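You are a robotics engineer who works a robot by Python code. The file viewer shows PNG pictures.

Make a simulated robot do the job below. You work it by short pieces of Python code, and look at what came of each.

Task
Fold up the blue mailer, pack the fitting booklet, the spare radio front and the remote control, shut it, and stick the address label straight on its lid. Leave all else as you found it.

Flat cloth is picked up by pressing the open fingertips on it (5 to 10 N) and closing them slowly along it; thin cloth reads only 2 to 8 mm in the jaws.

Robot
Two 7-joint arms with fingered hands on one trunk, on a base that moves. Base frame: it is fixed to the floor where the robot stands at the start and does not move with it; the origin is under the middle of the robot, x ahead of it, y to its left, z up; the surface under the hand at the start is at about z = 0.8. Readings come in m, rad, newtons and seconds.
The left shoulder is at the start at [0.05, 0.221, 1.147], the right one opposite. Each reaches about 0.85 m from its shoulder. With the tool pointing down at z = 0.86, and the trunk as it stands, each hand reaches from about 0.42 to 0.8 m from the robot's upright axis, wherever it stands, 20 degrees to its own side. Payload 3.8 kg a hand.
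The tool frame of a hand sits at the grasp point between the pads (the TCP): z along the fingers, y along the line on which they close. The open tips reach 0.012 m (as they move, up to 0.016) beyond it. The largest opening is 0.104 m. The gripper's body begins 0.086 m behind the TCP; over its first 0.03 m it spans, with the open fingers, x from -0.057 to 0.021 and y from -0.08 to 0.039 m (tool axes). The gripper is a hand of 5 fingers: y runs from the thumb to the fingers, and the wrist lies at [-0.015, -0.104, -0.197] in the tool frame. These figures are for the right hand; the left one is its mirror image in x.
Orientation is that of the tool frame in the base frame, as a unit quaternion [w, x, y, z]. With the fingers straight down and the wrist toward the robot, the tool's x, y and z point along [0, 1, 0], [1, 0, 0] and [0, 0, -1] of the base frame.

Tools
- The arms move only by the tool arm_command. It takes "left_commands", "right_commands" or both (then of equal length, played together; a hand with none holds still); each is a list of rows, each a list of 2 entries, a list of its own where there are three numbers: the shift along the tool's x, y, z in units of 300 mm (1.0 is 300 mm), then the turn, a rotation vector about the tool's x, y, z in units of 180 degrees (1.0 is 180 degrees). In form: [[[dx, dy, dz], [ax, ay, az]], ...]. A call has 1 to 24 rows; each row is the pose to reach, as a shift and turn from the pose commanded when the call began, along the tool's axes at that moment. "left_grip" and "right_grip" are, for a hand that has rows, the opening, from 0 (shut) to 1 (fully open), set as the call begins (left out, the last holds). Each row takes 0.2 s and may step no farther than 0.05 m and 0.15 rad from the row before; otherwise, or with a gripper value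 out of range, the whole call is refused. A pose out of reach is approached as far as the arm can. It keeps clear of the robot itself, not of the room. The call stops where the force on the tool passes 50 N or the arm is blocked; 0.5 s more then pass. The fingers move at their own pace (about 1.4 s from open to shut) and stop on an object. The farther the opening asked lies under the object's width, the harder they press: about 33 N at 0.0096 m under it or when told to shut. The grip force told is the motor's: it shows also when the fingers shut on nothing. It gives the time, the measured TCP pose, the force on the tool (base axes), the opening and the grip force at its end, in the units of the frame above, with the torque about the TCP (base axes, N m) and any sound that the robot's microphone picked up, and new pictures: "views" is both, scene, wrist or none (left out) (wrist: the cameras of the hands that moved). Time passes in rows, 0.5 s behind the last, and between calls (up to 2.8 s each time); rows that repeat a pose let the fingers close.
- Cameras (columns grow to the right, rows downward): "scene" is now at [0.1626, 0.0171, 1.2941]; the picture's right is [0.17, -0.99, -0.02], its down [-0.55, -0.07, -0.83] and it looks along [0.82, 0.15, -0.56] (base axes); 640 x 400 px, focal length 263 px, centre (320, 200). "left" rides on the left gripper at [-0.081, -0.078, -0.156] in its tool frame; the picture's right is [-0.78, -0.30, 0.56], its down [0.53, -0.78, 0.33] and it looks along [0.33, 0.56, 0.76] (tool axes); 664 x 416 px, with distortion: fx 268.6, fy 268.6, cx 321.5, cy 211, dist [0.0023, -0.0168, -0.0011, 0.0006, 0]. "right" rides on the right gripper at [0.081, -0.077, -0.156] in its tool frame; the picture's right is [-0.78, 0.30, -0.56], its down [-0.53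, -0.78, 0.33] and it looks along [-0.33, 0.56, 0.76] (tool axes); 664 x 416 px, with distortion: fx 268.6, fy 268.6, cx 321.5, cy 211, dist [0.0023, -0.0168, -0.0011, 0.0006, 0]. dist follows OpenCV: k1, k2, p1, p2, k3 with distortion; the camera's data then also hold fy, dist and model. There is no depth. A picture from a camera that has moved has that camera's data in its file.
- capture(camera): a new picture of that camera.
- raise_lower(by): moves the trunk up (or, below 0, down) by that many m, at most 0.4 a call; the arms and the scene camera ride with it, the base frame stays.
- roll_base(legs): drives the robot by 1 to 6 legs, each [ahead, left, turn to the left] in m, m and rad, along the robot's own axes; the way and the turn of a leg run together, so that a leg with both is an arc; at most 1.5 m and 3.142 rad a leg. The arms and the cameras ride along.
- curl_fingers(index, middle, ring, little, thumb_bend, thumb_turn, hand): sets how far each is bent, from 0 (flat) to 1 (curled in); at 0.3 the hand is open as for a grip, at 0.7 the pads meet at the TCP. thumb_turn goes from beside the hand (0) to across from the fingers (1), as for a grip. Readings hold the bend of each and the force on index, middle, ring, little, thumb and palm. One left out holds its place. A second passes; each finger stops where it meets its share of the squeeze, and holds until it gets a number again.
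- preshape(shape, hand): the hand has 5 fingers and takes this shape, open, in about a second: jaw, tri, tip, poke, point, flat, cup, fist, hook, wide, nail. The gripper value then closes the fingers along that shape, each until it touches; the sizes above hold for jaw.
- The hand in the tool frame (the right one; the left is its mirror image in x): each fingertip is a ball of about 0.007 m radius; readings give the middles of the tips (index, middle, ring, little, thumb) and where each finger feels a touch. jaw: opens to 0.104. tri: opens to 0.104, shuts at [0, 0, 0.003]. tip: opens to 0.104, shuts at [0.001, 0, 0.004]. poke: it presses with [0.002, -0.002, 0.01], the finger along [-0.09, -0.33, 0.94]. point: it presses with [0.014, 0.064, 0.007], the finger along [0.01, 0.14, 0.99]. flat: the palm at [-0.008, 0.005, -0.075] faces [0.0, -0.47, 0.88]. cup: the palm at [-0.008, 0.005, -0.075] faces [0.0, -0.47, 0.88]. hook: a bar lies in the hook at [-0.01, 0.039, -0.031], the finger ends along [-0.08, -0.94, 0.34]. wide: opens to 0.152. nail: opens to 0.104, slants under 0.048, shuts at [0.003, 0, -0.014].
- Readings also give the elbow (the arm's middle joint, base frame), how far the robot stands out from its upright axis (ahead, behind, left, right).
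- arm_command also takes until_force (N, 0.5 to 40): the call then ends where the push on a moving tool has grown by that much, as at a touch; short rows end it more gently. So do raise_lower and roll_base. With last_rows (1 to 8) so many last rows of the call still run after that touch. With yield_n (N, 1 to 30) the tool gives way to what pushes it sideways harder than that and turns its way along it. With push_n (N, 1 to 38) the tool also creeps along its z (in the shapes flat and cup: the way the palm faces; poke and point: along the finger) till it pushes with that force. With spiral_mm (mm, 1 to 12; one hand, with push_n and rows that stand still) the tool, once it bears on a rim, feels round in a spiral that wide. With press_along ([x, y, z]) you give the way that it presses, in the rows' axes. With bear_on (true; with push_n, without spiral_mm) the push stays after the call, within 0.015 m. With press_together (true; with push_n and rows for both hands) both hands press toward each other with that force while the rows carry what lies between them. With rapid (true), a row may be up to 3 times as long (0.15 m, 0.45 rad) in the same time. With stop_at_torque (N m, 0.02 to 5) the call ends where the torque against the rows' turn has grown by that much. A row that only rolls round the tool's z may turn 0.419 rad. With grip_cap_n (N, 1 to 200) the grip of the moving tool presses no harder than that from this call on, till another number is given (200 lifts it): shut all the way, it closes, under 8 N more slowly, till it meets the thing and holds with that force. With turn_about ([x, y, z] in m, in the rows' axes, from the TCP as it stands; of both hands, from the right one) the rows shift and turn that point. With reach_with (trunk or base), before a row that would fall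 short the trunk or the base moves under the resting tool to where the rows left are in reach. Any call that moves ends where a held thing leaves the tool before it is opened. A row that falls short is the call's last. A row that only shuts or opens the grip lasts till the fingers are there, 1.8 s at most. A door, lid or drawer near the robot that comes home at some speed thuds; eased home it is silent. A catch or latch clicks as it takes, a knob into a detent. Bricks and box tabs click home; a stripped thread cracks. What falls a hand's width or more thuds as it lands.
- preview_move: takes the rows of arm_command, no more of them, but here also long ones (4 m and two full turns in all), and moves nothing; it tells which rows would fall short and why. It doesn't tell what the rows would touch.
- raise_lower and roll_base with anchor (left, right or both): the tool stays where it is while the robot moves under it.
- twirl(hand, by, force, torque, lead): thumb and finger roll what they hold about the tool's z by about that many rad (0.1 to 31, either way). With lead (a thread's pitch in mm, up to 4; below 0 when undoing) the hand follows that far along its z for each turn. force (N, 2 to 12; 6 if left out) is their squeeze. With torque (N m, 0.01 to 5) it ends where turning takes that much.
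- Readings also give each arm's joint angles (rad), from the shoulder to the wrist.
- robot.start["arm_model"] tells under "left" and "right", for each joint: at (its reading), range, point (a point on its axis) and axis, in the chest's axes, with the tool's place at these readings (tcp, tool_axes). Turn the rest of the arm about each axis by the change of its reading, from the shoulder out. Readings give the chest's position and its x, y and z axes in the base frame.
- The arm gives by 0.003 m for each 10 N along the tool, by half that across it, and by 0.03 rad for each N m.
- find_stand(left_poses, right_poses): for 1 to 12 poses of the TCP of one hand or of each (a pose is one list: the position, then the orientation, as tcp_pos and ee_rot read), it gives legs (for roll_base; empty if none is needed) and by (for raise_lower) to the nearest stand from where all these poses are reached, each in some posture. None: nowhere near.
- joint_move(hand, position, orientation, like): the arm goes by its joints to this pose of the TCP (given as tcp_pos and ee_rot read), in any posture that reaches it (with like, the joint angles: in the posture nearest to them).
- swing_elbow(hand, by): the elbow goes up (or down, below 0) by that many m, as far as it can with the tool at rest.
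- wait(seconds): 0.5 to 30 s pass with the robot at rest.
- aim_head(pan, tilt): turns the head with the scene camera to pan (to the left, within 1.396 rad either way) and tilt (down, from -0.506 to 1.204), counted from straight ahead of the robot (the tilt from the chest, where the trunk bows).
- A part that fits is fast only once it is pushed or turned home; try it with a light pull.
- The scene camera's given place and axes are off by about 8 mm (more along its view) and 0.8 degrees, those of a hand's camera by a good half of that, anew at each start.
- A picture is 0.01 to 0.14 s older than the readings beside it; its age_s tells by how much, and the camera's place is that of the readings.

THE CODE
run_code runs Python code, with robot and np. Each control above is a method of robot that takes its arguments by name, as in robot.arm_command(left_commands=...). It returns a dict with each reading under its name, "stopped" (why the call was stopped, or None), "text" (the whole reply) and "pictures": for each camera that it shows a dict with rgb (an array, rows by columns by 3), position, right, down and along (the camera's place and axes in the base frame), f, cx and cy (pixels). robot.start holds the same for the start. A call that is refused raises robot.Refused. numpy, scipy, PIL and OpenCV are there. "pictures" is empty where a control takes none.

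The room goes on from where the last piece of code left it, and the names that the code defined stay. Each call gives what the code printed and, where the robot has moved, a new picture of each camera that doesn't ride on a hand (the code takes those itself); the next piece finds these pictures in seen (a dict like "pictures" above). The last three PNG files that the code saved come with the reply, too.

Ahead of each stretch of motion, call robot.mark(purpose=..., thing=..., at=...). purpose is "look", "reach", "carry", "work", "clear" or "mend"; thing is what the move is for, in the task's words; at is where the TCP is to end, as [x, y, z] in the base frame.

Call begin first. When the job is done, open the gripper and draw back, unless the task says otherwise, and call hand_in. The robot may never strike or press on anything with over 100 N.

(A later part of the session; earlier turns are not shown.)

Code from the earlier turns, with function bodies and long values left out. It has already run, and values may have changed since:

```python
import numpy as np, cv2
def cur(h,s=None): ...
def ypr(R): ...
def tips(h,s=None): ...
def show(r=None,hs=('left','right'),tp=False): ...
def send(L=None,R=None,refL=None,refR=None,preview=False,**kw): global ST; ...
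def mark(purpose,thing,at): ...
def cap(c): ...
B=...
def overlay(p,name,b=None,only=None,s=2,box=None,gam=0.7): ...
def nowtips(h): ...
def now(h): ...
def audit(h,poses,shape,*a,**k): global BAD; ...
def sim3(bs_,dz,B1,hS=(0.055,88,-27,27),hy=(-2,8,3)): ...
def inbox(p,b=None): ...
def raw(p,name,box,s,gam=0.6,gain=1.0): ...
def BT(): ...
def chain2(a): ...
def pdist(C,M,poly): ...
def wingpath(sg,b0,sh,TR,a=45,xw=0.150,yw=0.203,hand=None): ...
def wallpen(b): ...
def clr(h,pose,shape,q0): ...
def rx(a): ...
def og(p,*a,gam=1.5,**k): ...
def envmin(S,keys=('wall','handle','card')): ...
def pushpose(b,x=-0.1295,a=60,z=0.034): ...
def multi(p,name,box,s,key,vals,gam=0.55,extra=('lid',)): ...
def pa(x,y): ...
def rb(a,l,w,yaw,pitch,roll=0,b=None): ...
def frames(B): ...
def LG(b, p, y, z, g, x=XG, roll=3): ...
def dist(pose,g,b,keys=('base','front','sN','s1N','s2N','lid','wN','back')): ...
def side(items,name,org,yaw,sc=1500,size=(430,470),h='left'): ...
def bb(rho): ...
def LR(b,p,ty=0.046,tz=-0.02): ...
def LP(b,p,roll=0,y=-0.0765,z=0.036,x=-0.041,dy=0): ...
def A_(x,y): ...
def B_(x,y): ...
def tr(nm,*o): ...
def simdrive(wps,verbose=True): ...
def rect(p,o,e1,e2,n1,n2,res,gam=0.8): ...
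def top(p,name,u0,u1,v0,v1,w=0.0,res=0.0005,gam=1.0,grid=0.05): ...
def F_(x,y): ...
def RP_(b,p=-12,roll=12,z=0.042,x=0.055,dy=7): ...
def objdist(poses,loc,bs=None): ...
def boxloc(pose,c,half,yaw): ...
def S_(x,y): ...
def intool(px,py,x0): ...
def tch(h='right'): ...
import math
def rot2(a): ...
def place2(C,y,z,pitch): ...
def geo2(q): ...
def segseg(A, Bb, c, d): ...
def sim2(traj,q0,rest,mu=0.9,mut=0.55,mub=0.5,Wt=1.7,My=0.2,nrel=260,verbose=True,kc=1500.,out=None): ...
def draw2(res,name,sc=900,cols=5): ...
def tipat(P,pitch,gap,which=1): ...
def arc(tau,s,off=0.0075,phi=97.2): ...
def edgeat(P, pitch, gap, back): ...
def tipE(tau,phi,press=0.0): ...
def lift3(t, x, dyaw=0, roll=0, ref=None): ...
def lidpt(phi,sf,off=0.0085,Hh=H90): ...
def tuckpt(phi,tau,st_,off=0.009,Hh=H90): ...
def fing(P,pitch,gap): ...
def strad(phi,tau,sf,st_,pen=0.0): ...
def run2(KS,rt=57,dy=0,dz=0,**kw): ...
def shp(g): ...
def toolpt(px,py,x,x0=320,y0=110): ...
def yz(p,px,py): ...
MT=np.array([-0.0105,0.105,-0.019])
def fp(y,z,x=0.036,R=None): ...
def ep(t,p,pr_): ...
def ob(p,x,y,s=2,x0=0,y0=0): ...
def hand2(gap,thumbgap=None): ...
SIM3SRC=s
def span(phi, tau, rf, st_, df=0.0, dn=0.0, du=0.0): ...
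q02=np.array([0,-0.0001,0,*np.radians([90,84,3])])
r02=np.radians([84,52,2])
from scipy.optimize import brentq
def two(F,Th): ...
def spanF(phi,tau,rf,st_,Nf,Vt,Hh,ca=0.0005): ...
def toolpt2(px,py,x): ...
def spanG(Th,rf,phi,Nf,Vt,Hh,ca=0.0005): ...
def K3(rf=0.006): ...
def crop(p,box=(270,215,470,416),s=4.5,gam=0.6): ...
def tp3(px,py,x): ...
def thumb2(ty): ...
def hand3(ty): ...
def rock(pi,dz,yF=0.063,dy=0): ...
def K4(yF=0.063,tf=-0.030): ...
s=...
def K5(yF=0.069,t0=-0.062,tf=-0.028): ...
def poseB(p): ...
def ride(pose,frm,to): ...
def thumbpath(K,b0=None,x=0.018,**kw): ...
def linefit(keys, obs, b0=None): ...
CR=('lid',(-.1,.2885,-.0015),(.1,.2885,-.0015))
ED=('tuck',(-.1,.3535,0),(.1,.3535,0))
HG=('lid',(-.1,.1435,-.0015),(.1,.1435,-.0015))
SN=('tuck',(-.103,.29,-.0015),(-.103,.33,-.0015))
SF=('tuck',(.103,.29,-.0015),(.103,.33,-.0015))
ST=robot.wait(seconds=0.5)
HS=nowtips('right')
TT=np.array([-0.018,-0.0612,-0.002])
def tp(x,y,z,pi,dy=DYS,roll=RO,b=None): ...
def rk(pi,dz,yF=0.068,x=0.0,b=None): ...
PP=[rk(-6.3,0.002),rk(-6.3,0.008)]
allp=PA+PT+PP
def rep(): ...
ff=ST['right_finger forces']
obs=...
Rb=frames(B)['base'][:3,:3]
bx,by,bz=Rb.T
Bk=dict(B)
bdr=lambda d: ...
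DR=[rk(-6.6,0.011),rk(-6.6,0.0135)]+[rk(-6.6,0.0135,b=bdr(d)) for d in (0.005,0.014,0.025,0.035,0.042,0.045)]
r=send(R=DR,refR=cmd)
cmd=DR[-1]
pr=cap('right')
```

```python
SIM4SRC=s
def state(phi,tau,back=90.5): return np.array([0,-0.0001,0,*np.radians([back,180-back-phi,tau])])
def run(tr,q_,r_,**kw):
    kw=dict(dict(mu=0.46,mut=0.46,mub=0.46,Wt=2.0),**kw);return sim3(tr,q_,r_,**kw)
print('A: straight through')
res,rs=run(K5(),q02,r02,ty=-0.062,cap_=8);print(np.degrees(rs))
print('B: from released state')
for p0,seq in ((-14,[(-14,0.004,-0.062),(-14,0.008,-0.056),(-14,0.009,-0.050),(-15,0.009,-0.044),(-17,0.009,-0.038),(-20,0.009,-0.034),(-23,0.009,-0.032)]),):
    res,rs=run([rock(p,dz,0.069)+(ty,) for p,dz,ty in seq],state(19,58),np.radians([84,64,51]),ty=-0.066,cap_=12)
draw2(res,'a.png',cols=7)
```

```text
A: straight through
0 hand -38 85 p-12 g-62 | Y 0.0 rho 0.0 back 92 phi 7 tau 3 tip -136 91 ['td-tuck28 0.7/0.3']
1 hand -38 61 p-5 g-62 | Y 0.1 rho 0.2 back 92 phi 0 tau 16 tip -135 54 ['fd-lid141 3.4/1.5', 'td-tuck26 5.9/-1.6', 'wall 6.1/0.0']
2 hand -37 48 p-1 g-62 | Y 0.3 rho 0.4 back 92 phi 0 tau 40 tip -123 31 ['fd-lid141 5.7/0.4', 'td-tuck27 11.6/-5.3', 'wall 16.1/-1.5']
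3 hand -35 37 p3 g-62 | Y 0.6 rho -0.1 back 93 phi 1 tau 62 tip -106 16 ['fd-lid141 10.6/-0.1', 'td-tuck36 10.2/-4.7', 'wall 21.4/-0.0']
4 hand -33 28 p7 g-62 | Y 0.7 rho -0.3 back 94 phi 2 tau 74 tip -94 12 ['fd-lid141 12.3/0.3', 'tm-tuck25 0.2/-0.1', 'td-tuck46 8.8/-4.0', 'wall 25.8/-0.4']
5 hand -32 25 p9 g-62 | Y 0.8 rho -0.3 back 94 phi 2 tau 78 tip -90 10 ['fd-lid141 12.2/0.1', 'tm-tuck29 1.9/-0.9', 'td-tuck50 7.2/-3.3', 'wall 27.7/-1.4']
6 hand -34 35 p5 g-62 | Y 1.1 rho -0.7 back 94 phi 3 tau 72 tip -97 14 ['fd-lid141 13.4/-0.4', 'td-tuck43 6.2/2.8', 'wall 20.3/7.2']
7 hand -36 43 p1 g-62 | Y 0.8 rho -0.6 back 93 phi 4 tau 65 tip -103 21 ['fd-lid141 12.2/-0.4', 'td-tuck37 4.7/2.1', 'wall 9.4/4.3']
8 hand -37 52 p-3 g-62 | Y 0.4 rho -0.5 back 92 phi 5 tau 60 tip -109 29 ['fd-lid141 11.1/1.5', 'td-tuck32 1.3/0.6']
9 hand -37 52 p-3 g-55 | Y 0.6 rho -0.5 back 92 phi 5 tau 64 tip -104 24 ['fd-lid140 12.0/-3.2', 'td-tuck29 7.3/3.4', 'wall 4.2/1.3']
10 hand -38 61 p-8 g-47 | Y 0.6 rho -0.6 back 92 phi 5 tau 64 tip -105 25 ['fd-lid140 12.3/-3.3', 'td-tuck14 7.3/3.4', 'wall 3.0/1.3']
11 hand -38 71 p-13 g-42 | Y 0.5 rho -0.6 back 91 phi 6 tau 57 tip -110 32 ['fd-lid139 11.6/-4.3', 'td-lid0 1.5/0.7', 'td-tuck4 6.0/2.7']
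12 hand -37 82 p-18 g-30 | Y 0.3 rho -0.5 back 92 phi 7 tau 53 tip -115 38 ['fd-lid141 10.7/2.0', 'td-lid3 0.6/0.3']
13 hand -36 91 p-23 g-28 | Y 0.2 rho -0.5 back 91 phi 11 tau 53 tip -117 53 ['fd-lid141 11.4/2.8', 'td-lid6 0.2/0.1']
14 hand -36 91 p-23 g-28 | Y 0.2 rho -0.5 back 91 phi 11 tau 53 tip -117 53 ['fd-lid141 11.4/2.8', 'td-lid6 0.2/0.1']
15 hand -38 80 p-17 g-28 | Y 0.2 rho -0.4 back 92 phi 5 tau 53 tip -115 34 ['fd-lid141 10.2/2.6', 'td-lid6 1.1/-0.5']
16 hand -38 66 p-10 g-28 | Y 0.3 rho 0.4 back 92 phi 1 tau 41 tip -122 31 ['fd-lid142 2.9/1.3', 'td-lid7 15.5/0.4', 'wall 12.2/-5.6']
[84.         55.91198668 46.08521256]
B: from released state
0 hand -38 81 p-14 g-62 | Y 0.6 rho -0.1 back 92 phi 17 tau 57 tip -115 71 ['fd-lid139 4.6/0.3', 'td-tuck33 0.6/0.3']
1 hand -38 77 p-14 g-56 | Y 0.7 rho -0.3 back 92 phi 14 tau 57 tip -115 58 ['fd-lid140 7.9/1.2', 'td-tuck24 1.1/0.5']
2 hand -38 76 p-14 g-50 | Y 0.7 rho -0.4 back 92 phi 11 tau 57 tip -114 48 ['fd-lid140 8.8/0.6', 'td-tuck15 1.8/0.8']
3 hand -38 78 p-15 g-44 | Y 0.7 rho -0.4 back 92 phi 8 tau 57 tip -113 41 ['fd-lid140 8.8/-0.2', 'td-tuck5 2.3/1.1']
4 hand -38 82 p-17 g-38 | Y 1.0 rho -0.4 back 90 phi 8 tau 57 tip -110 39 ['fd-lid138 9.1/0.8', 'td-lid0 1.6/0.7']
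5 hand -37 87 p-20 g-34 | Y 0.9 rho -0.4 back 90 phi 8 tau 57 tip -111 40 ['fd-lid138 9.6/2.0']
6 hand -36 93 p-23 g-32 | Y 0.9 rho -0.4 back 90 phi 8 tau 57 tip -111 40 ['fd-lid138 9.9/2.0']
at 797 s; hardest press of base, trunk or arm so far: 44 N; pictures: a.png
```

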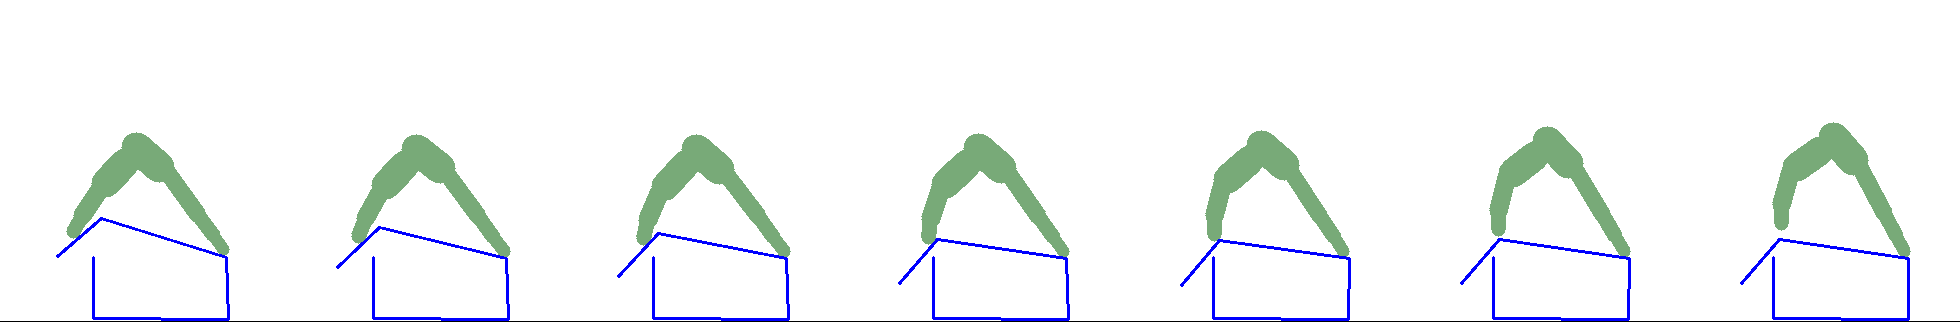

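```python
def hand4(gap):
    C=hand2(gap)[:3];ty=-gap/2-0.008;t=thumb2(ty)
    return C+[(t[0],t[0]+(t[1]-t[0])*0.8,0.015,'th'),(t[1],t[2],0.0095,'tm'),(t[2],t[3],0.008,'td'),(np.array([0.015,-0.092]),np.array([-0.015,-0.107]),0.017,'palm')]
s=SIM3SRC.replace("def sim2(","def sim4(").replace("hand2(gap)","hand4(gap)").replace("F[3]+=-15*(max(0,q[3]-math.radians(90.5))","F[3]+=-30*(max(0,q[3]-math.radians(91.5))")
s=s.replace("mu=0.9,mut=0.27,mub=0.35,Wt=1.7","mu=0.46,mut=0.46,mub=0.46,Wt=2.0").replace("kh=2000.","kh=1400.")
s=s.replace("for lev,(c,d,L) in ((2,(H,Cc,0.145)),(3,(Cc,E,0.065))):","for lev,(c,d,L) in ((2,(H,Cc,0.145)),(3,(Cc,E,0.065)),(0,(o+R@[-0.075,0.002],o+R@[-0.075,0.0695],0.0675))):").replace("'lid' if lev==2 else 'tuck'","{2:'lid',3:'tuck',0:'FRONT'}[lev]")
s=s.replace("(1-t[i] if lev==2 else t[i])*L*1000,N,f))","(1-t[i] if lev==2 else t[i])*L*1000,N,f)+(' e%.0f n%.0f'%((1-s[i])*22,math.degrees(math.atan2(n[1],n[0]))) if C[i][3]=='td' else ''))")
exec(s);SIM5SRC=s
def edge2(phi,tau): return tuckpt(phi,tau,0.065,0)
def pinch(phi,tau,rf,e,Nf=0,Fh=0,Vu=0):
    # finger ball on the lid at rf from the hinge; the flap's edge on the thumb's pad, e above the ball's middle
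    F=lidpt(phi,0.145-rf);E=edge2(phi,tau);a=math.radians(phi)
    fF=Nf*(np.array([-math.sin(a),-math.cos(a)])+0.35*np.array([-math.cos(a),math.sin(a)]));fT=np.array([Fh,Vu]);net=fF+fT
    F=F+0.0007*net+0.00035*fF;E=E+0.0007*net+0.00025*fT
    def pad(g):
        C=hand4(g);a_,b_=C[5][0],C[5][1];d=(b_-a_)/np.linalg.norm(b_-a_);return b_-e*d+0.0095*np.array([d[1],-d[0]]),C[2][1]
    g=brentq(lambda g:np.linalg.norm(np.subtract(*pad(g)))-np.linalg.norm(F-E),0.02,0.16);p,f=pad(g);dd=f-p;d=F-E
    pi=math.degrees(math.atan2(d[1],d[0])+math.atan2(dd[1],dd[0]));a=math.radians(pi)
    return tuple(E-p[0]*np.array([math.cos(a),math.sin(a)])-p[1]*np.array([math.sin(a),-math.cos(a)]))+(pi,g)
def ballof(t): 
    return place2(hand4(t[3]),*t[:3])[5,1]
def about(t,dp,dg=0,dy=0,dz=0):
    P=ballof(t)+[dy,dz];g=t[3]+dg;th=hand4(g)[5][1];a=math.radians(t[2]+dp)
    return tuple(P-th[0]*np.array([math.cos(a),math.sin(a)])-th[1]*np.array([math.sin(a),-math.cos(a)]))+(t[2]+dp,g)
def plan5(p0=14,t0=57,rf=0.08,e=0.007):
    K=[pinch(p0,t0,rf,e,-3,-6,0),pinch(p0,t0+1,rf,e,2,3,1),pinch(p0+4,68,rf+.001,e,5,5.5,2),pinch(p0+9,80,rf+.002,e,5.5,6,2.5),pinch(28,92,rf+.003,e,5,5,2.5),pinch(33,100,rf+.004,e,4.5,4.5,2.5),pinch(35,108,rf+.005,e,4.5,4.5,2.5)]
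    return K+[about(K[-1],-d,0,0,-0.001) for d in (4,8,12,16,20)]
for rf in (0.08,0.068):
    res,rs=sim4(plan5(rf=rf),state(14,57),np.radians([84,69,50]));print(np.degrees(rs))
    if rf==0.08: draw2(res,'a.png',cols=6)
```

```text
0 hand -64 77 p21 g117 | Y -0.0 rho 0.0 back 90 phi 14 tau 56 tip -114 62 []
1 hand -59 75 p21 g113 | Y 0.5 rho -0.1 back 90 phi 14 tau 58 tip -112 61 ['fd-lid64 2.0/-0.8', 'td-tuck65 2.6/0.6 e7 n0']
2 hand -55 81 p23 g105 | Y 0.5 rho -0.1 back 87 phi 17 tau 65 tip -104 64 ['fd-lid60 4.0/-1.8', 'td-tuck65 4.5/1.0 e6 n9']
3 hand -48 87 p25 g95 | Y 0.8 rho -0.1 back 83 phi 21 tau 72 tip -93 70 ['fd-lid54 4.3/-1.9', 'td-tuck65 5.3/0.2 e5 n18']
4 hand -41 95 p28 g86 | Y 7.9 rho -0.1 back 82 phi 24 tau 76 tip -88 76 ['fd-lid45 6.6/-2.9', 'td-tuck65 7.8/0.0 e3 n28']
5 hand -34 103 p29 g78 | Y 7.8 rho -0.2 back 82 phi 29 tau 86 tip -78 86 ['fd-lid44 10.3/-2.9', 'td-tuck65 10.2/0.2 e2 n34']
6 hand -28 105 p33 g70 | Y 7.6 rho -0.1 back 82 phi 32 tau 97 tip -66 88 ['fd-lid44 13.3/-1.9', 'td-tuck65 11.6/0.7 e1 n43']
7 hand -27 102 p29 g70 | Y 7.8 rho -0.8 back 82 phi 33 tau 96 tip -66 89 ['fd-lid46 18.6/3.3', 'td-tuck65 13.7/3.5 e1 n39']
8 hand -25 99 p25 g70 | Y 8.0 rho -3.4 back 82 phi 34 tau 94 tip -69 86 ['fd-lid46 25.0/5.3', 'td-tuck65 17.0/5.3 e0 n36']
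9 hand -24 96 p21 g70 | Y 8.3 rho -5.9 back 82 phi 35 tau 91 tip -72 82 ['fd-lid47 31.3/6.9', 'td-tuck65 20.6/7.3 e0 n32', 'td-FRONT67 0.5/-0.2 e0 n-90']
10 hand -23 94 p17 g70 | Y 10.5 rho -0.0 back 82 phi 19 tau 92 tip -72 55 ['fd-lid61 2.1/1.0', 'td-tuck40 0.0/-0.0 e0 n-17', 'wall 2.2/0.8']
11 hand -22 91 p13 g70 | Y 10.5 rho -0.0 back 82 phi 16 tau 91 tip -72 47 ['fd-lid65 2.5/1.2', 'wall 2.1/1.0']
[84.         69.         65.38818416]
0 hand -58 73 p18 g128 | Y -0.0 rho 0.0 back 90 phi 14 tau 56 tip -114 62 []
1 hand -53 71 p18 g124 | Y 0.4 rho -0.1 back 90 phi 14 tau 58 tip -112 61 ['fd-lid76 1.8/-0.6', 'td-tuck65 2.3/1.0 e7 n-13']
2 hand -49 76 p19 g115 | Y 0.4 rho -0.1 back 87 phi 17 tau 65 tip -104 64 ['fd-lid72 3.8/-1.7', 'td-tuck65 3.9/1.7 e6 n-4']
3 hand -43 86 p20 g105 | Y 0.4 rho -0.1 back 83 phi 21 tau 72 tip -93 70 ['fd-lid66 4.3/-2.0', 'td-tuck65 5.0/1.2 e4 n6']
4 hand -36 93 p22 g95 | Y 0.5 rho -0.1 back 82 phi 25 tau 83 tip -81 76 ['fd-lid63 5.9/-2.6', 'td-tuck65 6.7/1.2 e3 n15']
5 hand -30 100 p22 g87 | Y 0.4 rho -0.1 back 82 phi 31 tau 93 tip -70 86 ['fd-lid63 6.9/-2.2', 'td-tuck65 6.8/1.0 e2 n21']
6 hand -24 102 p25 g78 | Y 0.2 rho -0.1 back 82 phi 33 tau 103 tip -59 86 ['fd-lid63 7.4/-1.9', 'td-tuck65 6.8/0.9 e1 n30']
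7 hand -23 98 p21 g78 | Y 3.2 rho -0.1 back 82 phi 26 tau 100 tip -64 70 ['fd-lid66 1.3/-0.6', 'td-tuck57 2.2/1.0 e0 n-16']
8 hand -22 95 p17 g78 | Y 7.1 rho -0.1 back 82 phi 22 tau 93 tip -71 61 ['fd-lid67 1.3/0.2', 'td-tuck47 1.7/0.7 e0 n-19']
9 hand -21 92 p13 g78 | Y 7.1 rho -0.1 back 82 phi 19 tau 92 tip -72 54 ['fd-lid71 2.2/1.0', 'td-tuck39 0.4/0.2 e0 n-17', 'wall 1.1/0.5']
10 hand -20 89 p9 g78 | Y 7.0 rho -0.0 back 82 phi 15 tau 91 tip -72 43 ['fd-lid75 2.4/1.1', 'wall 1.2/0.6']
11 hand -19 86 p5 g78 | Y 7.1 rho -0.1 back 82 phi 9 tau 88 tip -72 29 ['fd-lid78 2.5/1.1', 'wall 0.9/0.4']
[84.         69.         72.46079176]
at 797 s; hardest press of base, trunk or arm so far: 44 N; pictures: a.png
```

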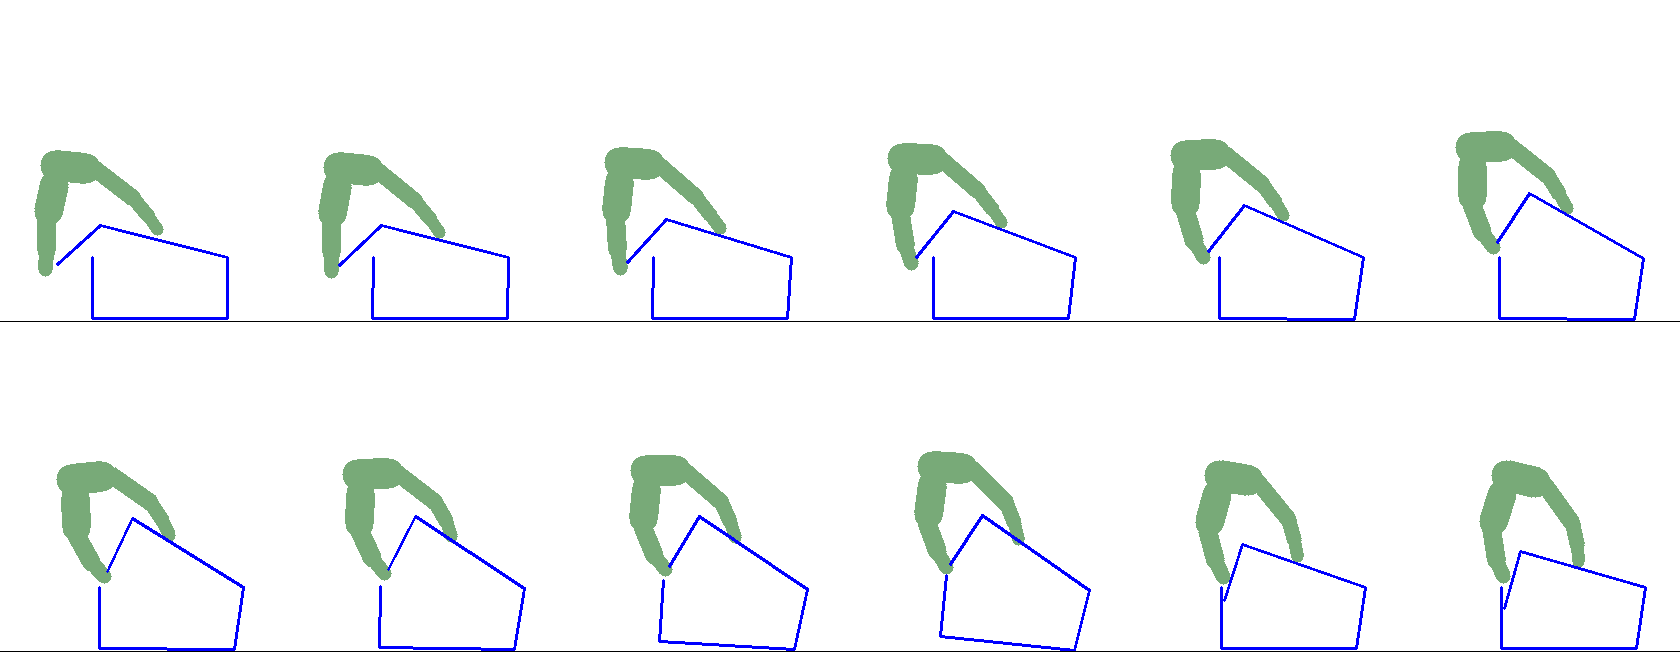

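```python
import time, inspect
B.update(u=Bk['u'],v=Bk['v'],tuck=10)
pr=cap('right');ps=cap('scene');pL=cap('left')
raw(pr,'r.png',(0,0,664,416),2);overlay(pr,'ro.png',only=['lid','tuck','front','sN','sF']);overlay(ps,'so.png',only=['lid','tuck','front','sN','sF'])
show();rep()
import linecache
ks=sorted([int(k[4:]) for k in linecache.cache if k.startswith('code')]);print(ks[-10:])
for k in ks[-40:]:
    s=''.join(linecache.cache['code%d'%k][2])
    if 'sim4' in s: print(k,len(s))
```

```text
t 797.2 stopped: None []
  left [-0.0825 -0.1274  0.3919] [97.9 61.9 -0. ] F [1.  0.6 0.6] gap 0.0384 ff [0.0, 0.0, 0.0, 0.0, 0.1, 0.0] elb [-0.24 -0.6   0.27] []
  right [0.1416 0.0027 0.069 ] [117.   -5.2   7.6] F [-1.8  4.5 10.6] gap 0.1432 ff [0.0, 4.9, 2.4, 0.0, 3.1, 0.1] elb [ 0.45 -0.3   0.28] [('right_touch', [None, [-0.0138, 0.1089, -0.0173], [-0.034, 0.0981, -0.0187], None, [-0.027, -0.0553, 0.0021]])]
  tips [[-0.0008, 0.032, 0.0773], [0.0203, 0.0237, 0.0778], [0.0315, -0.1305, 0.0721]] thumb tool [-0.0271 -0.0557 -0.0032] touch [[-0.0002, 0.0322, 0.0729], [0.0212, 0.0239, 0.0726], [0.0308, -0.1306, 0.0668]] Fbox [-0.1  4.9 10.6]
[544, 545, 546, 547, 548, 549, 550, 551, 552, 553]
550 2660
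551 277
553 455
at 797 s; hardest press of base, trunk or arm so far: 44 N; pictures: r.png, ro.png, so.png
```

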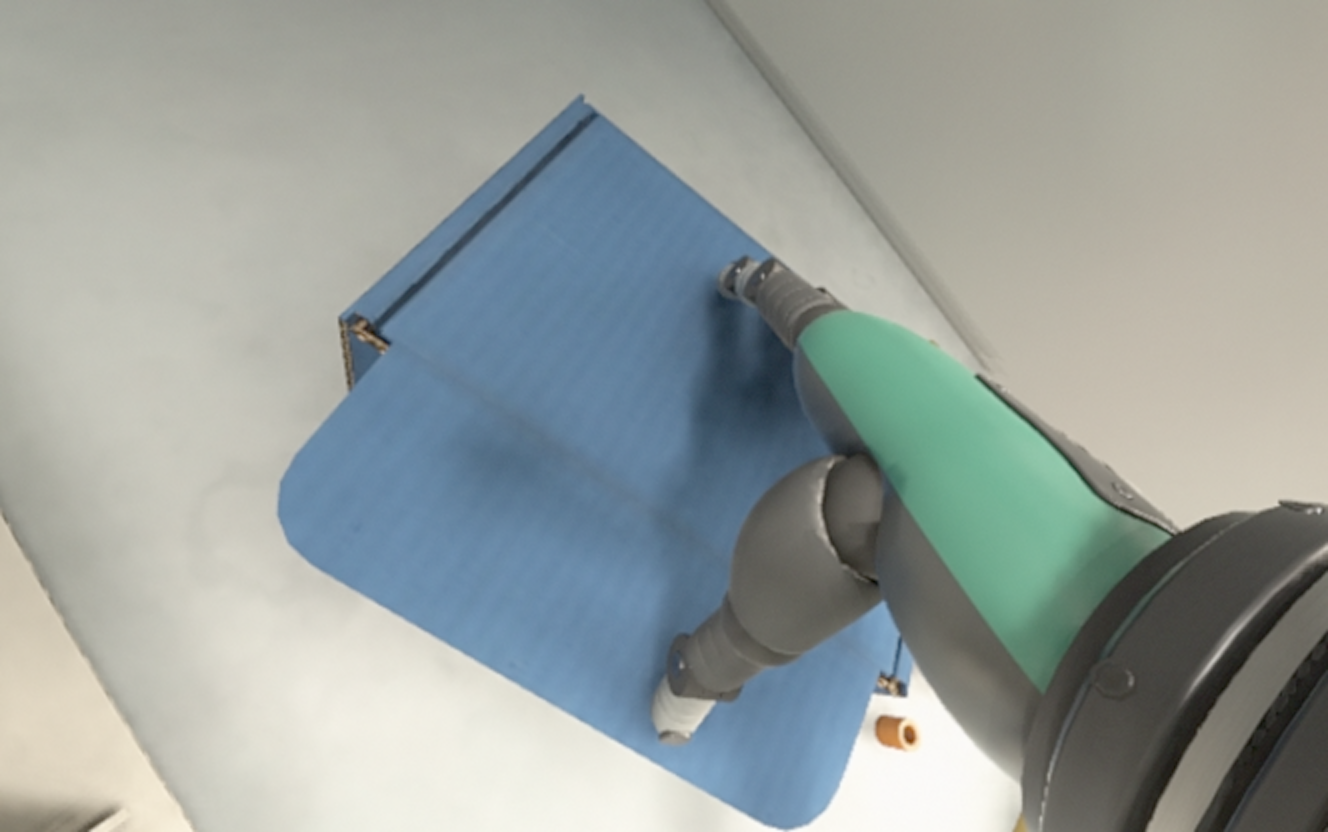

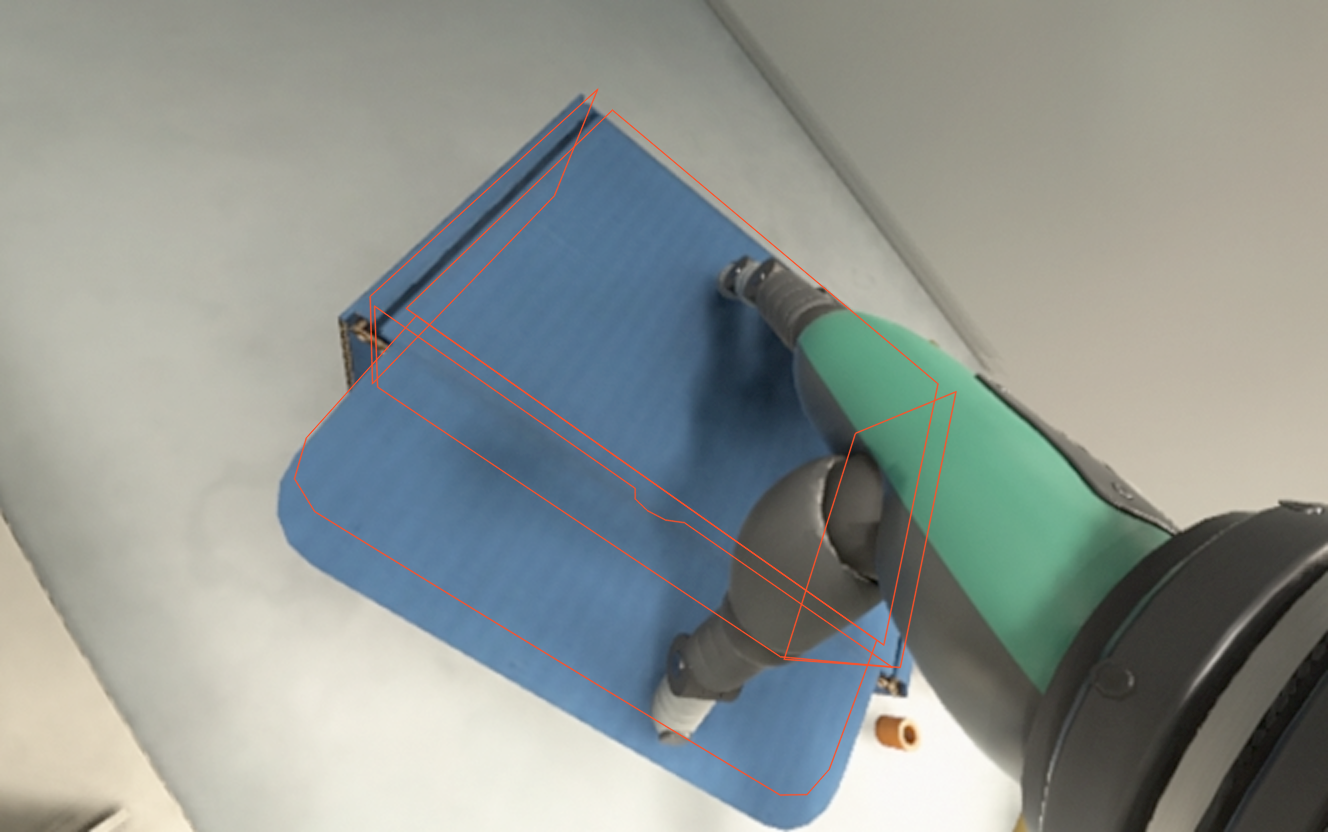

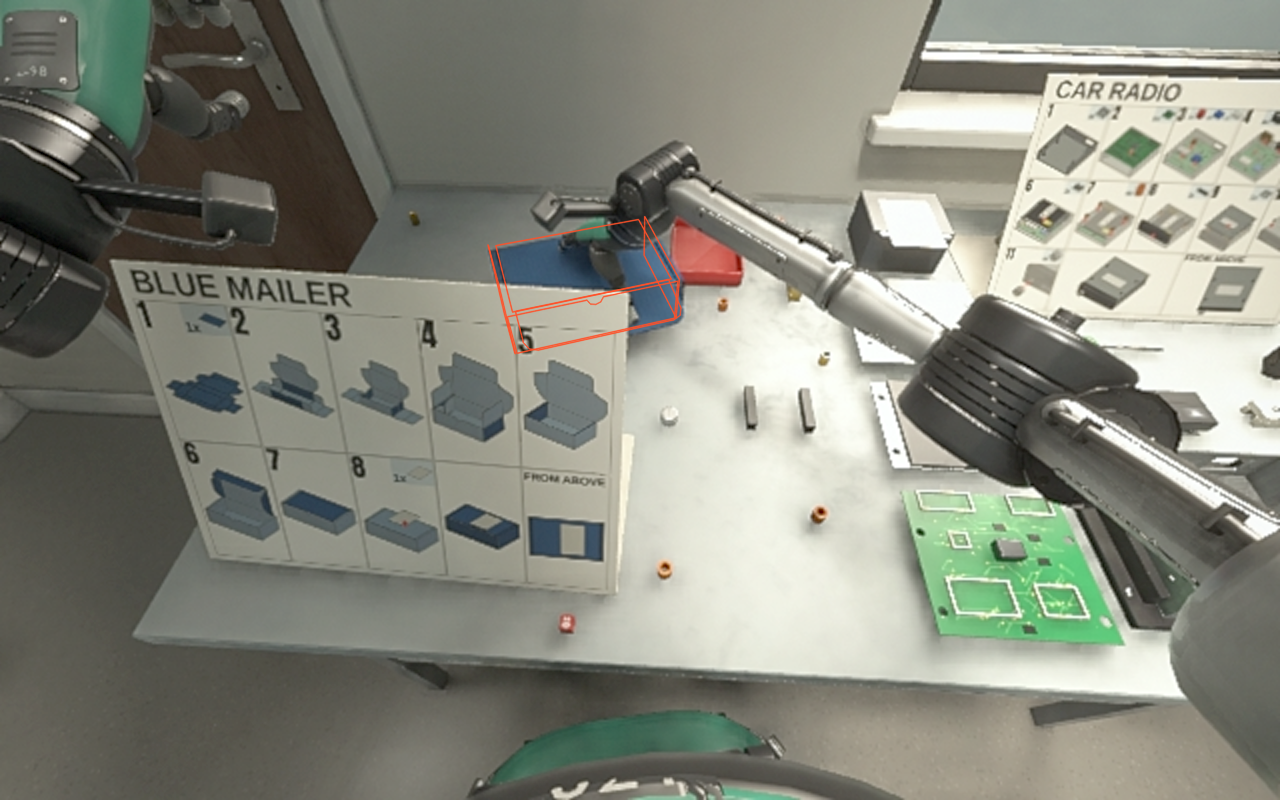

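```python
obs=[ob(pr,330,574)+ED,ob(pr,700,789)+ED,ob(pr,330,419)+SN,ob(pr,850,755)+SF,ob(pr,620,127)+HG,ob(pr,740,228)+HG,ob(pr,370,290)+('sN',(-.188,-.07,-.0015),(-.188,.07,-.0015)),ob(pr,550,126)+('sN',(-.188,-.07,-.0015),(-.188,.07,-.0015)),ob(pr,343,350)+('sN',(-.12,-.0765,-.0015),(-.18,-.0765,-.0015)),ob(pr,440,376)+CR,ob(pr,620,486)+CR]
b_=linefit(['u','v','yaw','lid','tuck'],obs);b_=linefit(['u','v','yaw','tuck'],obs,dict(B,lid=87.5))
B.update(b_);Rb=frames(B)['base'][:3,:3]; bx,by,bz=Rb.T
overlay(pr,'ro.png',only=['lid','tuck','front','sN','sF']);rep()
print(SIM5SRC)
```

```text
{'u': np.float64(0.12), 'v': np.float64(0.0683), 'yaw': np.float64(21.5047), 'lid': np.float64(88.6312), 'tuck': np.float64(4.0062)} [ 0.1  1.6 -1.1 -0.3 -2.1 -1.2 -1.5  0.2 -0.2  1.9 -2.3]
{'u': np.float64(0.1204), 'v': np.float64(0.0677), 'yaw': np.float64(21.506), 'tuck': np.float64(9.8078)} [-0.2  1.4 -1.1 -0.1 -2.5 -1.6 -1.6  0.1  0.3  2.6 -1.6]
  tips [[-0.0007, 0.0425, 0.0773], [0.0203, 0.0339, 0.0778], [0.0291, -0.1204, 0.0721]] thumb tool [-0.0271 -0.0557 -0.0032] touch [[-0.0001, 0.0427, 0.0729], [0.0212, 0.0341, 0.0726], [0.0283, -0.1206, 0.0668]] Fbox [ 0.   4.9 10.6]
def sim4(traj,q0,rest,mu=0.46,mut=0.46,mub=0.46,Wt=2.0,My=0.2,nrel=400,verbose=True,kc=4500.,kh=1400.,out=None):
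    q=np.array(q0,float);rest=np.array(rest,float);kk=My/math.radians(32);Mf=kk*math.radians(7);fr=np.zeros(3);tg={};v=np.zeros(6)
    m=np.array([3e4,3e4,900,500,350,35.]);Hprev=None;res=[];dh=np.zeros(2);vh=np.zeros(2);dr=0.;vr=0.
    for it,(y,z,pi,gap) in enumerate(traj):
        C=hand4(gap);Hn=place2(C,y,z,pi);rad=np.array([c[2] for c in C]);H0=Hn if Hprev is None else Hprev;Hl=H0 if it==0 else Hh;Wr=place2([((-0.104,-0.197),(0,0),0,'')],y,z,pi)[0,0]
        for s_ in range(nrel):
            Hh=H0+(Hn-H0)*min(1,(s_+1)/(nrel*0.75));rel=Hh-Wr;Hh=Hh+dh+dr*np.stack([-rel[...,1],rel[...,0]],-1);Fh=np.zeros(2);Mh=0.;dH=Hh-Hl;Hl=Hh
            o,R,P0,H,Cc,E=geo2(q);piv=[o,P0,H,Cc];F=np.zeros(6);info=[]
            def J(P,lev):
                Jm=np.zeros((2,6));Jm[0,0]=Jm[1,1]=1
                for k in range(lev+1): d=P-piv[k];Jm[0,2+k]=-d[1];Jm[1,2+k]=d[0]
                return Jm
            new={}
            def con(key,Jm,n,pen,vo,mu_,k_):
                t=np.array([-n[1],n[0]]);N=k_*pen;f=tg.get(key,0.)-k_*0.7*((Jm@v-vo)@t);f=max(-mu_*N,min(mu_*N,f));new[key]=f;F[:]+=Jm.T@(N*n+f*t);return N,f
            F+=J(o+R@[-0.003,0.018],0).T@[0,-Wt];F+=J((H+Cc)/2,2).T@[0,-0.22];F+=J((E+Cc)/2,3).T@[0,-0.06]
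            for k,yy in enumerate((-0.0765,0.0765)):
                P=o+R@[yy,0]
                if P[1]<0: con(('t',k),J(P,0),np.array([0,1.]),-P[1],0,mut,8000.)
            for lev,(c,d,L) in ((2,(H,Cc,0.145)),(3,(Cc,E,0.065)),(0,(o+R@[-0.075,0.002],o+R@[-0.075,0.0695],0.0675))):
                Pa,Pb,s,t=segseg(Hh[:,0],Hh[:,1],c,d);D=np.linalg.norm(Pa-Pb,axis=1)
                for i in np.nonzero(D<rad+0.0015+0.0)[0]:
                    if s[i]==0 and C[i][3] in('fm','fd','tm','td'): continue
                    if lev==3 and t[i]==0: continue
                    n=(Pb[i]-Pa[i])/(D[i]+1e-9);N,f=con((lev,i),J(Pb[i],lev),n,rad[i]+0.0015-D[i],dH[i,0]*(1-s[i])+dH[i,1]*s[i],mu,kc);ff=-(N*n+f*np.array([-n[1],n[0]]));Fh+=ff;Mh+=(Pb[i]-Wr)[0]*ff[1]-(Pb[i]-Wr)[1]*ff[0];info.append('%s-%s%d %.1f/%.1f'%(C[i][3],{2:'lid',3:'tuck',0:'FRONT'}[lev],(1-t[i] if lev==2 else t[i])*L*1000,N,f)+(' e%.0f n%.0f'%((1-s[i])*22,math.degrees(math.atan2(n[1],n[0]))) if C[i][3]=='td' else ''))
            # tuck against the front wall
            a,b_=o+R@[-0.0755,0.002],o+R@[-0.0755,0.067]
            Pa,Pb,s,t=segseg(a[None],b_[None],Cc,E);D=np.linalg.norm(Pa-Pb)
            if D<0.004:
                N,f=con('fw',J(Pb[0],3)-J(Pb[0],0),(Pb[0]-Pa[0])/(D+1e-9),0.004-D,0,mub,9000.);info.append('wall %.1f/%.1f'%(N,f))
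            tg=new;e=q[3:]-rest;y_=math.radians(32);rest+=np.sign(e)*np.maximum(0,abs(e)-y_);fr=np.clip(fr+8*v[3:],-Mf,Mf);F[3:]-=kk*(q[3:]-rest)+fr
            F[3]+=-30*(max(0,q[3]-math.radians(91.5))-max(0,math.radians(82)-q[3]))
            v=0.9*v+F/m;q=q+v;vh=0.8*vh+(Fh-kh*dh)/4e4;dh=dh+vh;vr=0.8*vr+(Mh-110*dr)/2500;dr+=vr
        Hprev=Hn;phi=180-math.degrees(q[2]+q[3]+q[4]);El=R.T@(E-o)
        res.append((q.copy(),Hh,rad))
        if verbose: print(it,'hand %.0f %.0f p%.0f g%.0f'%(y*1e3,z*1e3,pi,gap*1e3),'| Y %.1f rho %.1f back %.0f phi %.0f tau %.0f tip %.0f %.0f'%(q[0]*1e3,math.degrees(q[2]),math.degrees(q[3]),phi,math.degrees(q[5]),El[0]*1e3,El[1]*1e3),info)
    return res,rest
at 797 s; hardest press of base, trunk or arm so far: 44 N; pictures: ro.png
```

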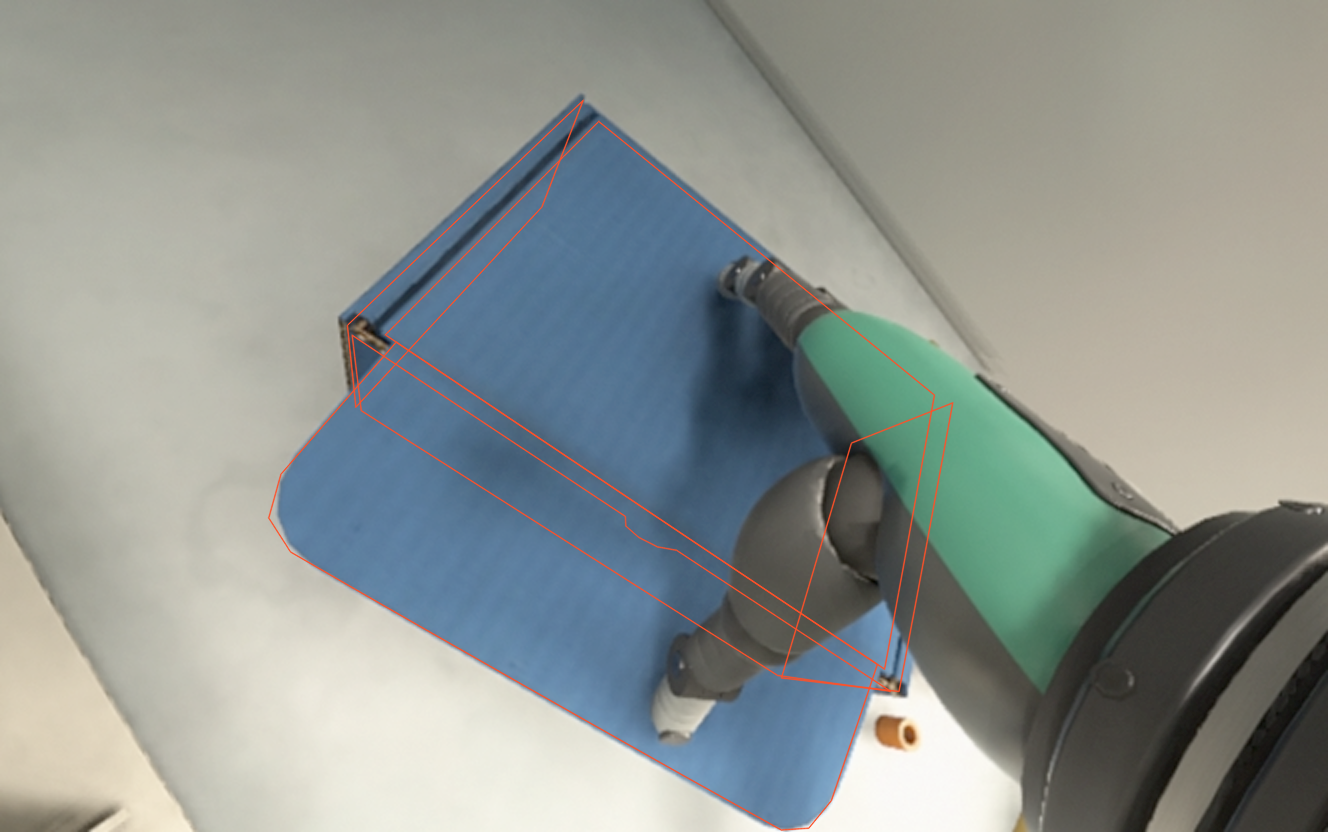

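```python
print(q02,np.degrees(q02[3:]),np.degrees(r02),MT,TT)
```

```text
[ 0.00000000e+00 -1.00000000e-04  0.00000000e+00  1.57079633e+00  1.46607657e+00  5.23598776e-02] [90. 84.  3.] [84. 52.  2.] [-0.0105  0.105  -0.019 ] [-0.018  -0.0612 -0.002 ]
at 797 s; hardest press of base, trunk or arm so far: 44 N; pictures: none, as the robot has not moved
```

```python
res,rs=run(K5(),q02,r02,ty=-0.062,cap_=8);print(np.degrees(rs))
draw2(res,'a.png',cols=6)
```

```text
0 hand -38 85 p-12 g-62 | Y 0.0 rho 0.0 back 92 phi 7 tau 3 tip -136 91 ['td-tuck28 0.7/0.3']
1 hand -38 61 p-5 g-62 | Y 0.1 rho 0.2 back 92 phi 0 tau 16 tip -135 54 ['fd-lid141 3.4/1.5', 'td-tuck26 5.9/-1.6', 'wall 6.1/0.0']
2 hand -37 48 p-1 g-62 | Y 0.3 rho 0.4 back 92 phi 0 tau 40 tip -123 31 ['fd-lid141 5.7/0.4', 'td-tuck27 11.6/-5.3', 'wall 16.1/-1.5']
3 hand -35 37 p3 g-62 | Y 0.6 rho -0.1 back 93 phi 1 tau 62 tip -106 16 ['fd-lid141 10.6/-0.1', 'td-tuck36 10.2/-4.7', 'wall 21.4/-0.0']
4 hand -33 28 p7 g-62 | Y 0.7 rho -0.3 back 94 phi 2 tau 74 tip -94 12 ['fd-lid141 12.3/0.3', 'tm-tuck25 0.2/-0.1', 'td-tuck46 8.8/-4.0', 'wall 25.8/-0.4']
5 hand -32 25 p9 g-62 | Y 0.8 rho -0.3 back 94 phi 2 tau 78 tip -90 10 ['fd-lid141 12.2/0.1', 'tm-tuck29 1.9/-0.9', 'td-tuck50 7.2/-3.3', 'wall 27.7/-1.4']
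6 hand -34 35 p5 g-62 | Y 1.1 rho -0.7 back 94 phi 3 tau 72 tip -97 14 ['fd-lid141 13.4/-0.4', 'td-tuck43 6.2/2.8', 'wall 20.3/7.2']
7 hand -36 43 p1 g-62 | Y 0.8 rho -0.6 back 93 phi 4 tau 65 tip -103 21 ['fd-lid141 12.2/-0.4', 'td-tuck37 4.7/2.1', 'wall 9.4/4.3']
8 hand -37 52 p-3 g-62 | Y 0.4 rho -0.5 back 92 phi 5 tau 60 tip -109 29 ['fd-lid141 11.1/1.5', 'td-tuck32 1.3/0.6']
9 hand -37 52 p-3 g-55 | Y 0.6 rho -0.5 back 92 phi 5 tau 64 tip -104 24 ['fd-lid140 12.0/-3.2', 'td-tuck29 7.3/3.4', 'wall 4.2/1.3']
10 hand -38 61 p-8 g-47 | Y 0.6 rho -0.6 back 92 phi 5 tau 64 tip -105 25 ['fd-lid140 12.3/-3.3', 'td-tuck14 7.3/3.4', 'wall 3.0/1.3']
11 hand -38 71 p-13 g-42 | Y 0.5 rho -0.6 back 91 phi 6 tau 57 tip -110 32 ['fd-lid139 11.6/-4.3', 'td-lid0 1.5/0.7', 'td-tuck4 6.0/2.7']
12 hand -37 82 p-18 g-30 | Y 0.3 rho -0.5 back 92 phi 7 tau 53 tip -115 38 ['fd-lid141 10.7/2.0', 'td-lid3 0.6/0.3']
13 hand -36 91 p-23 g-28 | Y 0.2 rho -0.5 back 91 phi 11 tau 53 tip -117 53 ['fd-lid141 11.4/2.8', 'td-lid6 0.2/0.1']
14 hand -36 91 p-23 g-28 | Y 0.2 rho -0.5 back 91 phi 11 tau 53 tip -117 53 ['fd-lid141 11.4/2.8', 'td-lid6 0.2/0.1']
15 hand -38 80 p-17 g-28 | Y 0.2 rho -0.4 back 92 phi 5 tau 53 tip -115 34 ['fd-lid141 10.2/2.6', 'td-lid6 1.1/-0.5']
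16 hand -38 66 p-10 g-28 | Y 0.3 rho 0.4 back 92 phi 1 tau 41 tip -122 31 ['fd-lid142 2.9/1.3', 'td-lid7 15.5/0.4', 'wall 12.2/-5.6']
[84.         55.91198668 46.08521256]
at 797 s; hardest press of base, trunk or arm so far: 44 N; pictures: a.png
```

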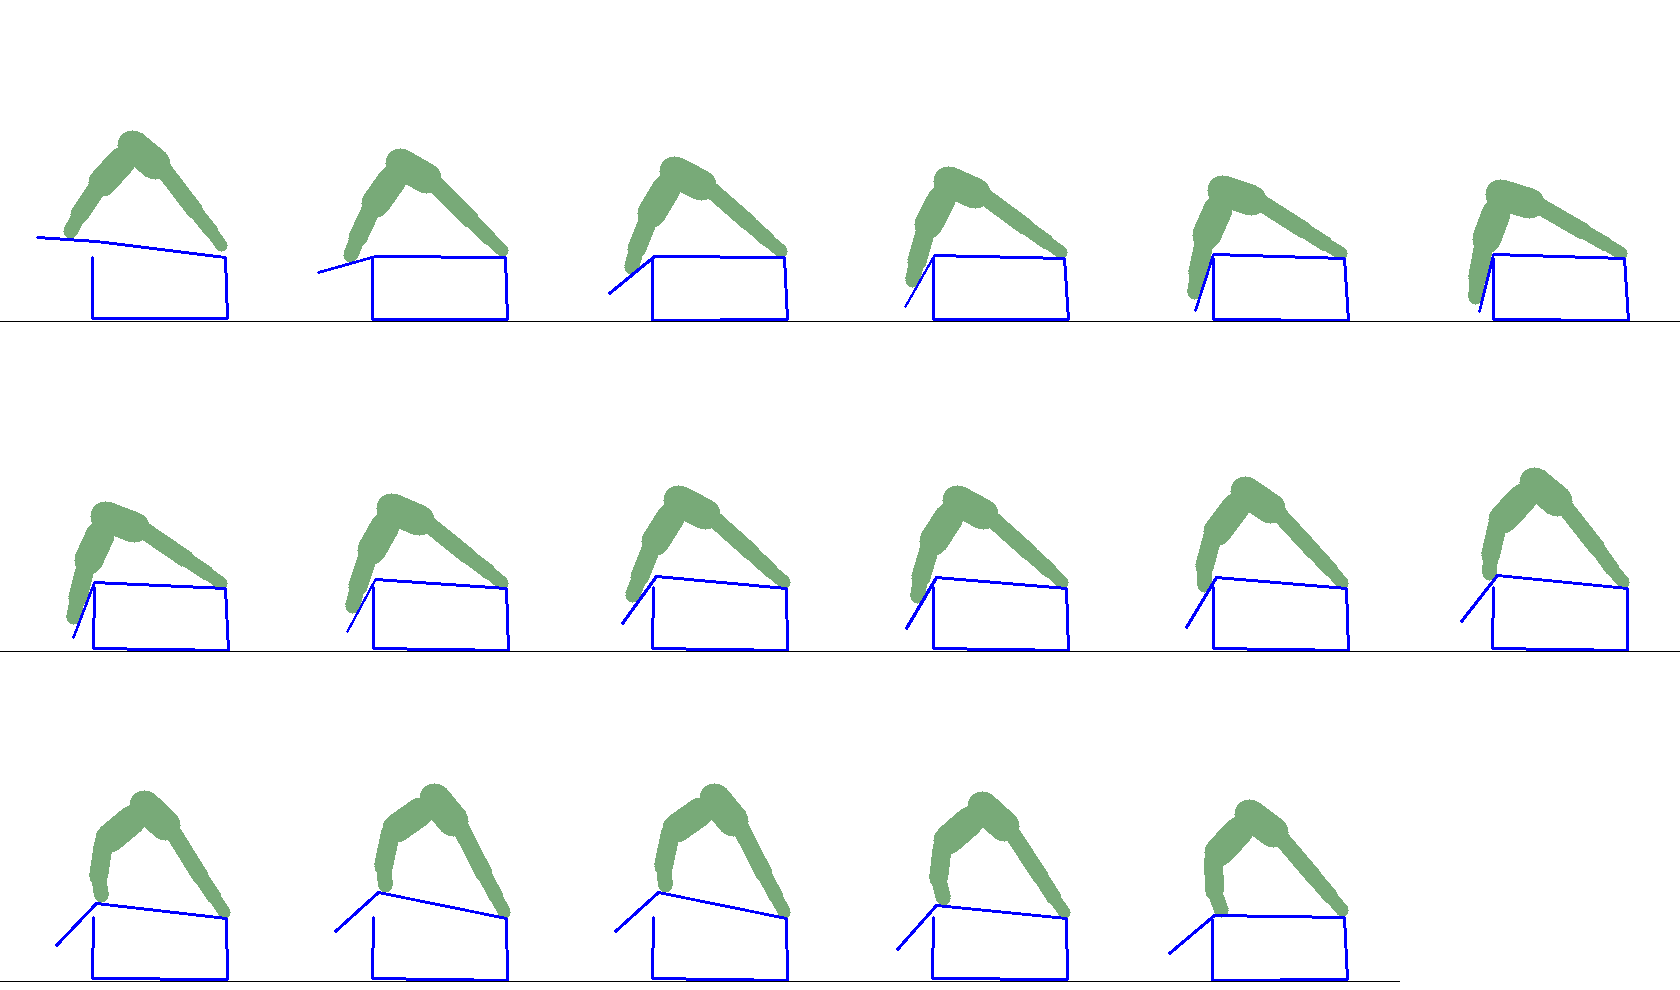

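```python
print(inbox(cmd[0]+cmd[1]@MT),ypr(cmd[1]))
P1=[rk(-7.0,0.007,0.040),rk(-7.5,0.004,0.050),rk(-7.5,0.004,0.061),rk(-7.2,0.005,0.068),rk(-6.3,0.009,0.068)]
P2=[rk(-4.5,0.013),rk(-3,0.016),rk(-1.7,0.018),rk(0.2,0.018),rk(2,0.017)]
P3=[rk(3.8,0.016),rk(5.6,0.015),rk(7,0.014),rk(8,0.0135)]
allp=P1+P2+P3
for p in allp: print(inbox(p[0]+p[1]@TT).round(4),inbox(p[0]+p[1]@HS[2]).round(4),inbox(p[0]+p[1]@HS[0]).round(4))
S,q2=audit('right',allp,HS,bs=[dict(B,tuck=t) for t in (5,5,5,5,10,20,30,40,50,60,66,72,76,78)],other=now('left'));print(BAD)
send(R=allp,refR=cmd,preview=True)
```

```text
[-3.77622766e-06  3.35002284e-02  6.40000000e-02] [116.6  -6.6   8. ]
[ 0.0253 -0.1253  0.0728] [0.0245 0.0362 0.0728] [-0.0203  0.03    0.0804]
[ 0.0255 -0.1152  0.0772] [0.0245 0.0462 0.0759] [-0.0203  0.0401  0.0834]
[ 0.0255 -0.1042  0.0772] [0.0245 0.0572 0.0759] [-0.0203  0.0511  0.0834]
[ 0.0254 -0.0973  0.0754] [0.0245 0.0642 0.0748] [-0.0203  0.058   0.0824]
[ 0.025  -0.0974  0.0688] [0.0245 0.0641 0.0707] [-0.0203  0.0579  0.0783]
[ 0.0243 -0.0974  0.0596] [0.0245 0.0639 0.0665] [-0.0203  0.0577  0.074 ]
[ 0.0237 -0.0973  0.0523] [0.0245 0.0638 0.0634] [-0.0203  0.0575  0.0708]
[ 0.0231 -0.0971  0.0465] [0.0245 0.0637 0.0612] [-0.0203  0.0574  0.0686]
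[ 0.0223 -0.0967  0.041 ] [0.0244 0.0635 0.061 ] [-0.0204  0.0572  0.0683]
[ 0.0215 -0.0962  0.0369] [0.0244 0.0634 0.0618] [-0.0204  0.057   0.0691]
[ 0.0207 -0.0954  0.0328] [0.0244 0.0632 0.0625] [-0.0204  0.0568  0.0698]
[ 0.0199 -0.0946  0.0286] [0.0244 0.0631 0.0633] [-0.0204  0.0567  0.0705]
[ 0.0193 -0.0938  0.0257] [0.0244 0.063  0.0641] [-0.0204  0.0566  0.0713]
[ 0.0188 -0.0931  0.0234] [0.0244 0.0629 0.0645] [-0.0205  0.0565  0.0716]
right err 0.000 {'front': (0.007, 'thumbtip', 13), 'back': (-0.003, 'f1tip', 4), 'lid': (-0.008, 'f2tip', 7), 'tuck': (-0.01, 'thumbtip', 4)} min|j6| 0.70 limit j2 0.47 q [ 1.03  0.21 -1.07  0.95  0.69 -0.7   0.47]
[]
every row is in reach
right fingertips at the last pose, as now bent (base frame): [[0.822, 0.054, 0.875], [0.847, 0.065, 0.87], [0.865, 0.054, 0.868], [0.879, 0.03, 0.876], [0.844, -0.095, 0.828]]
at 797 s; hardest press of base, trunk or arm so far: 44 N; pictures: scene
```

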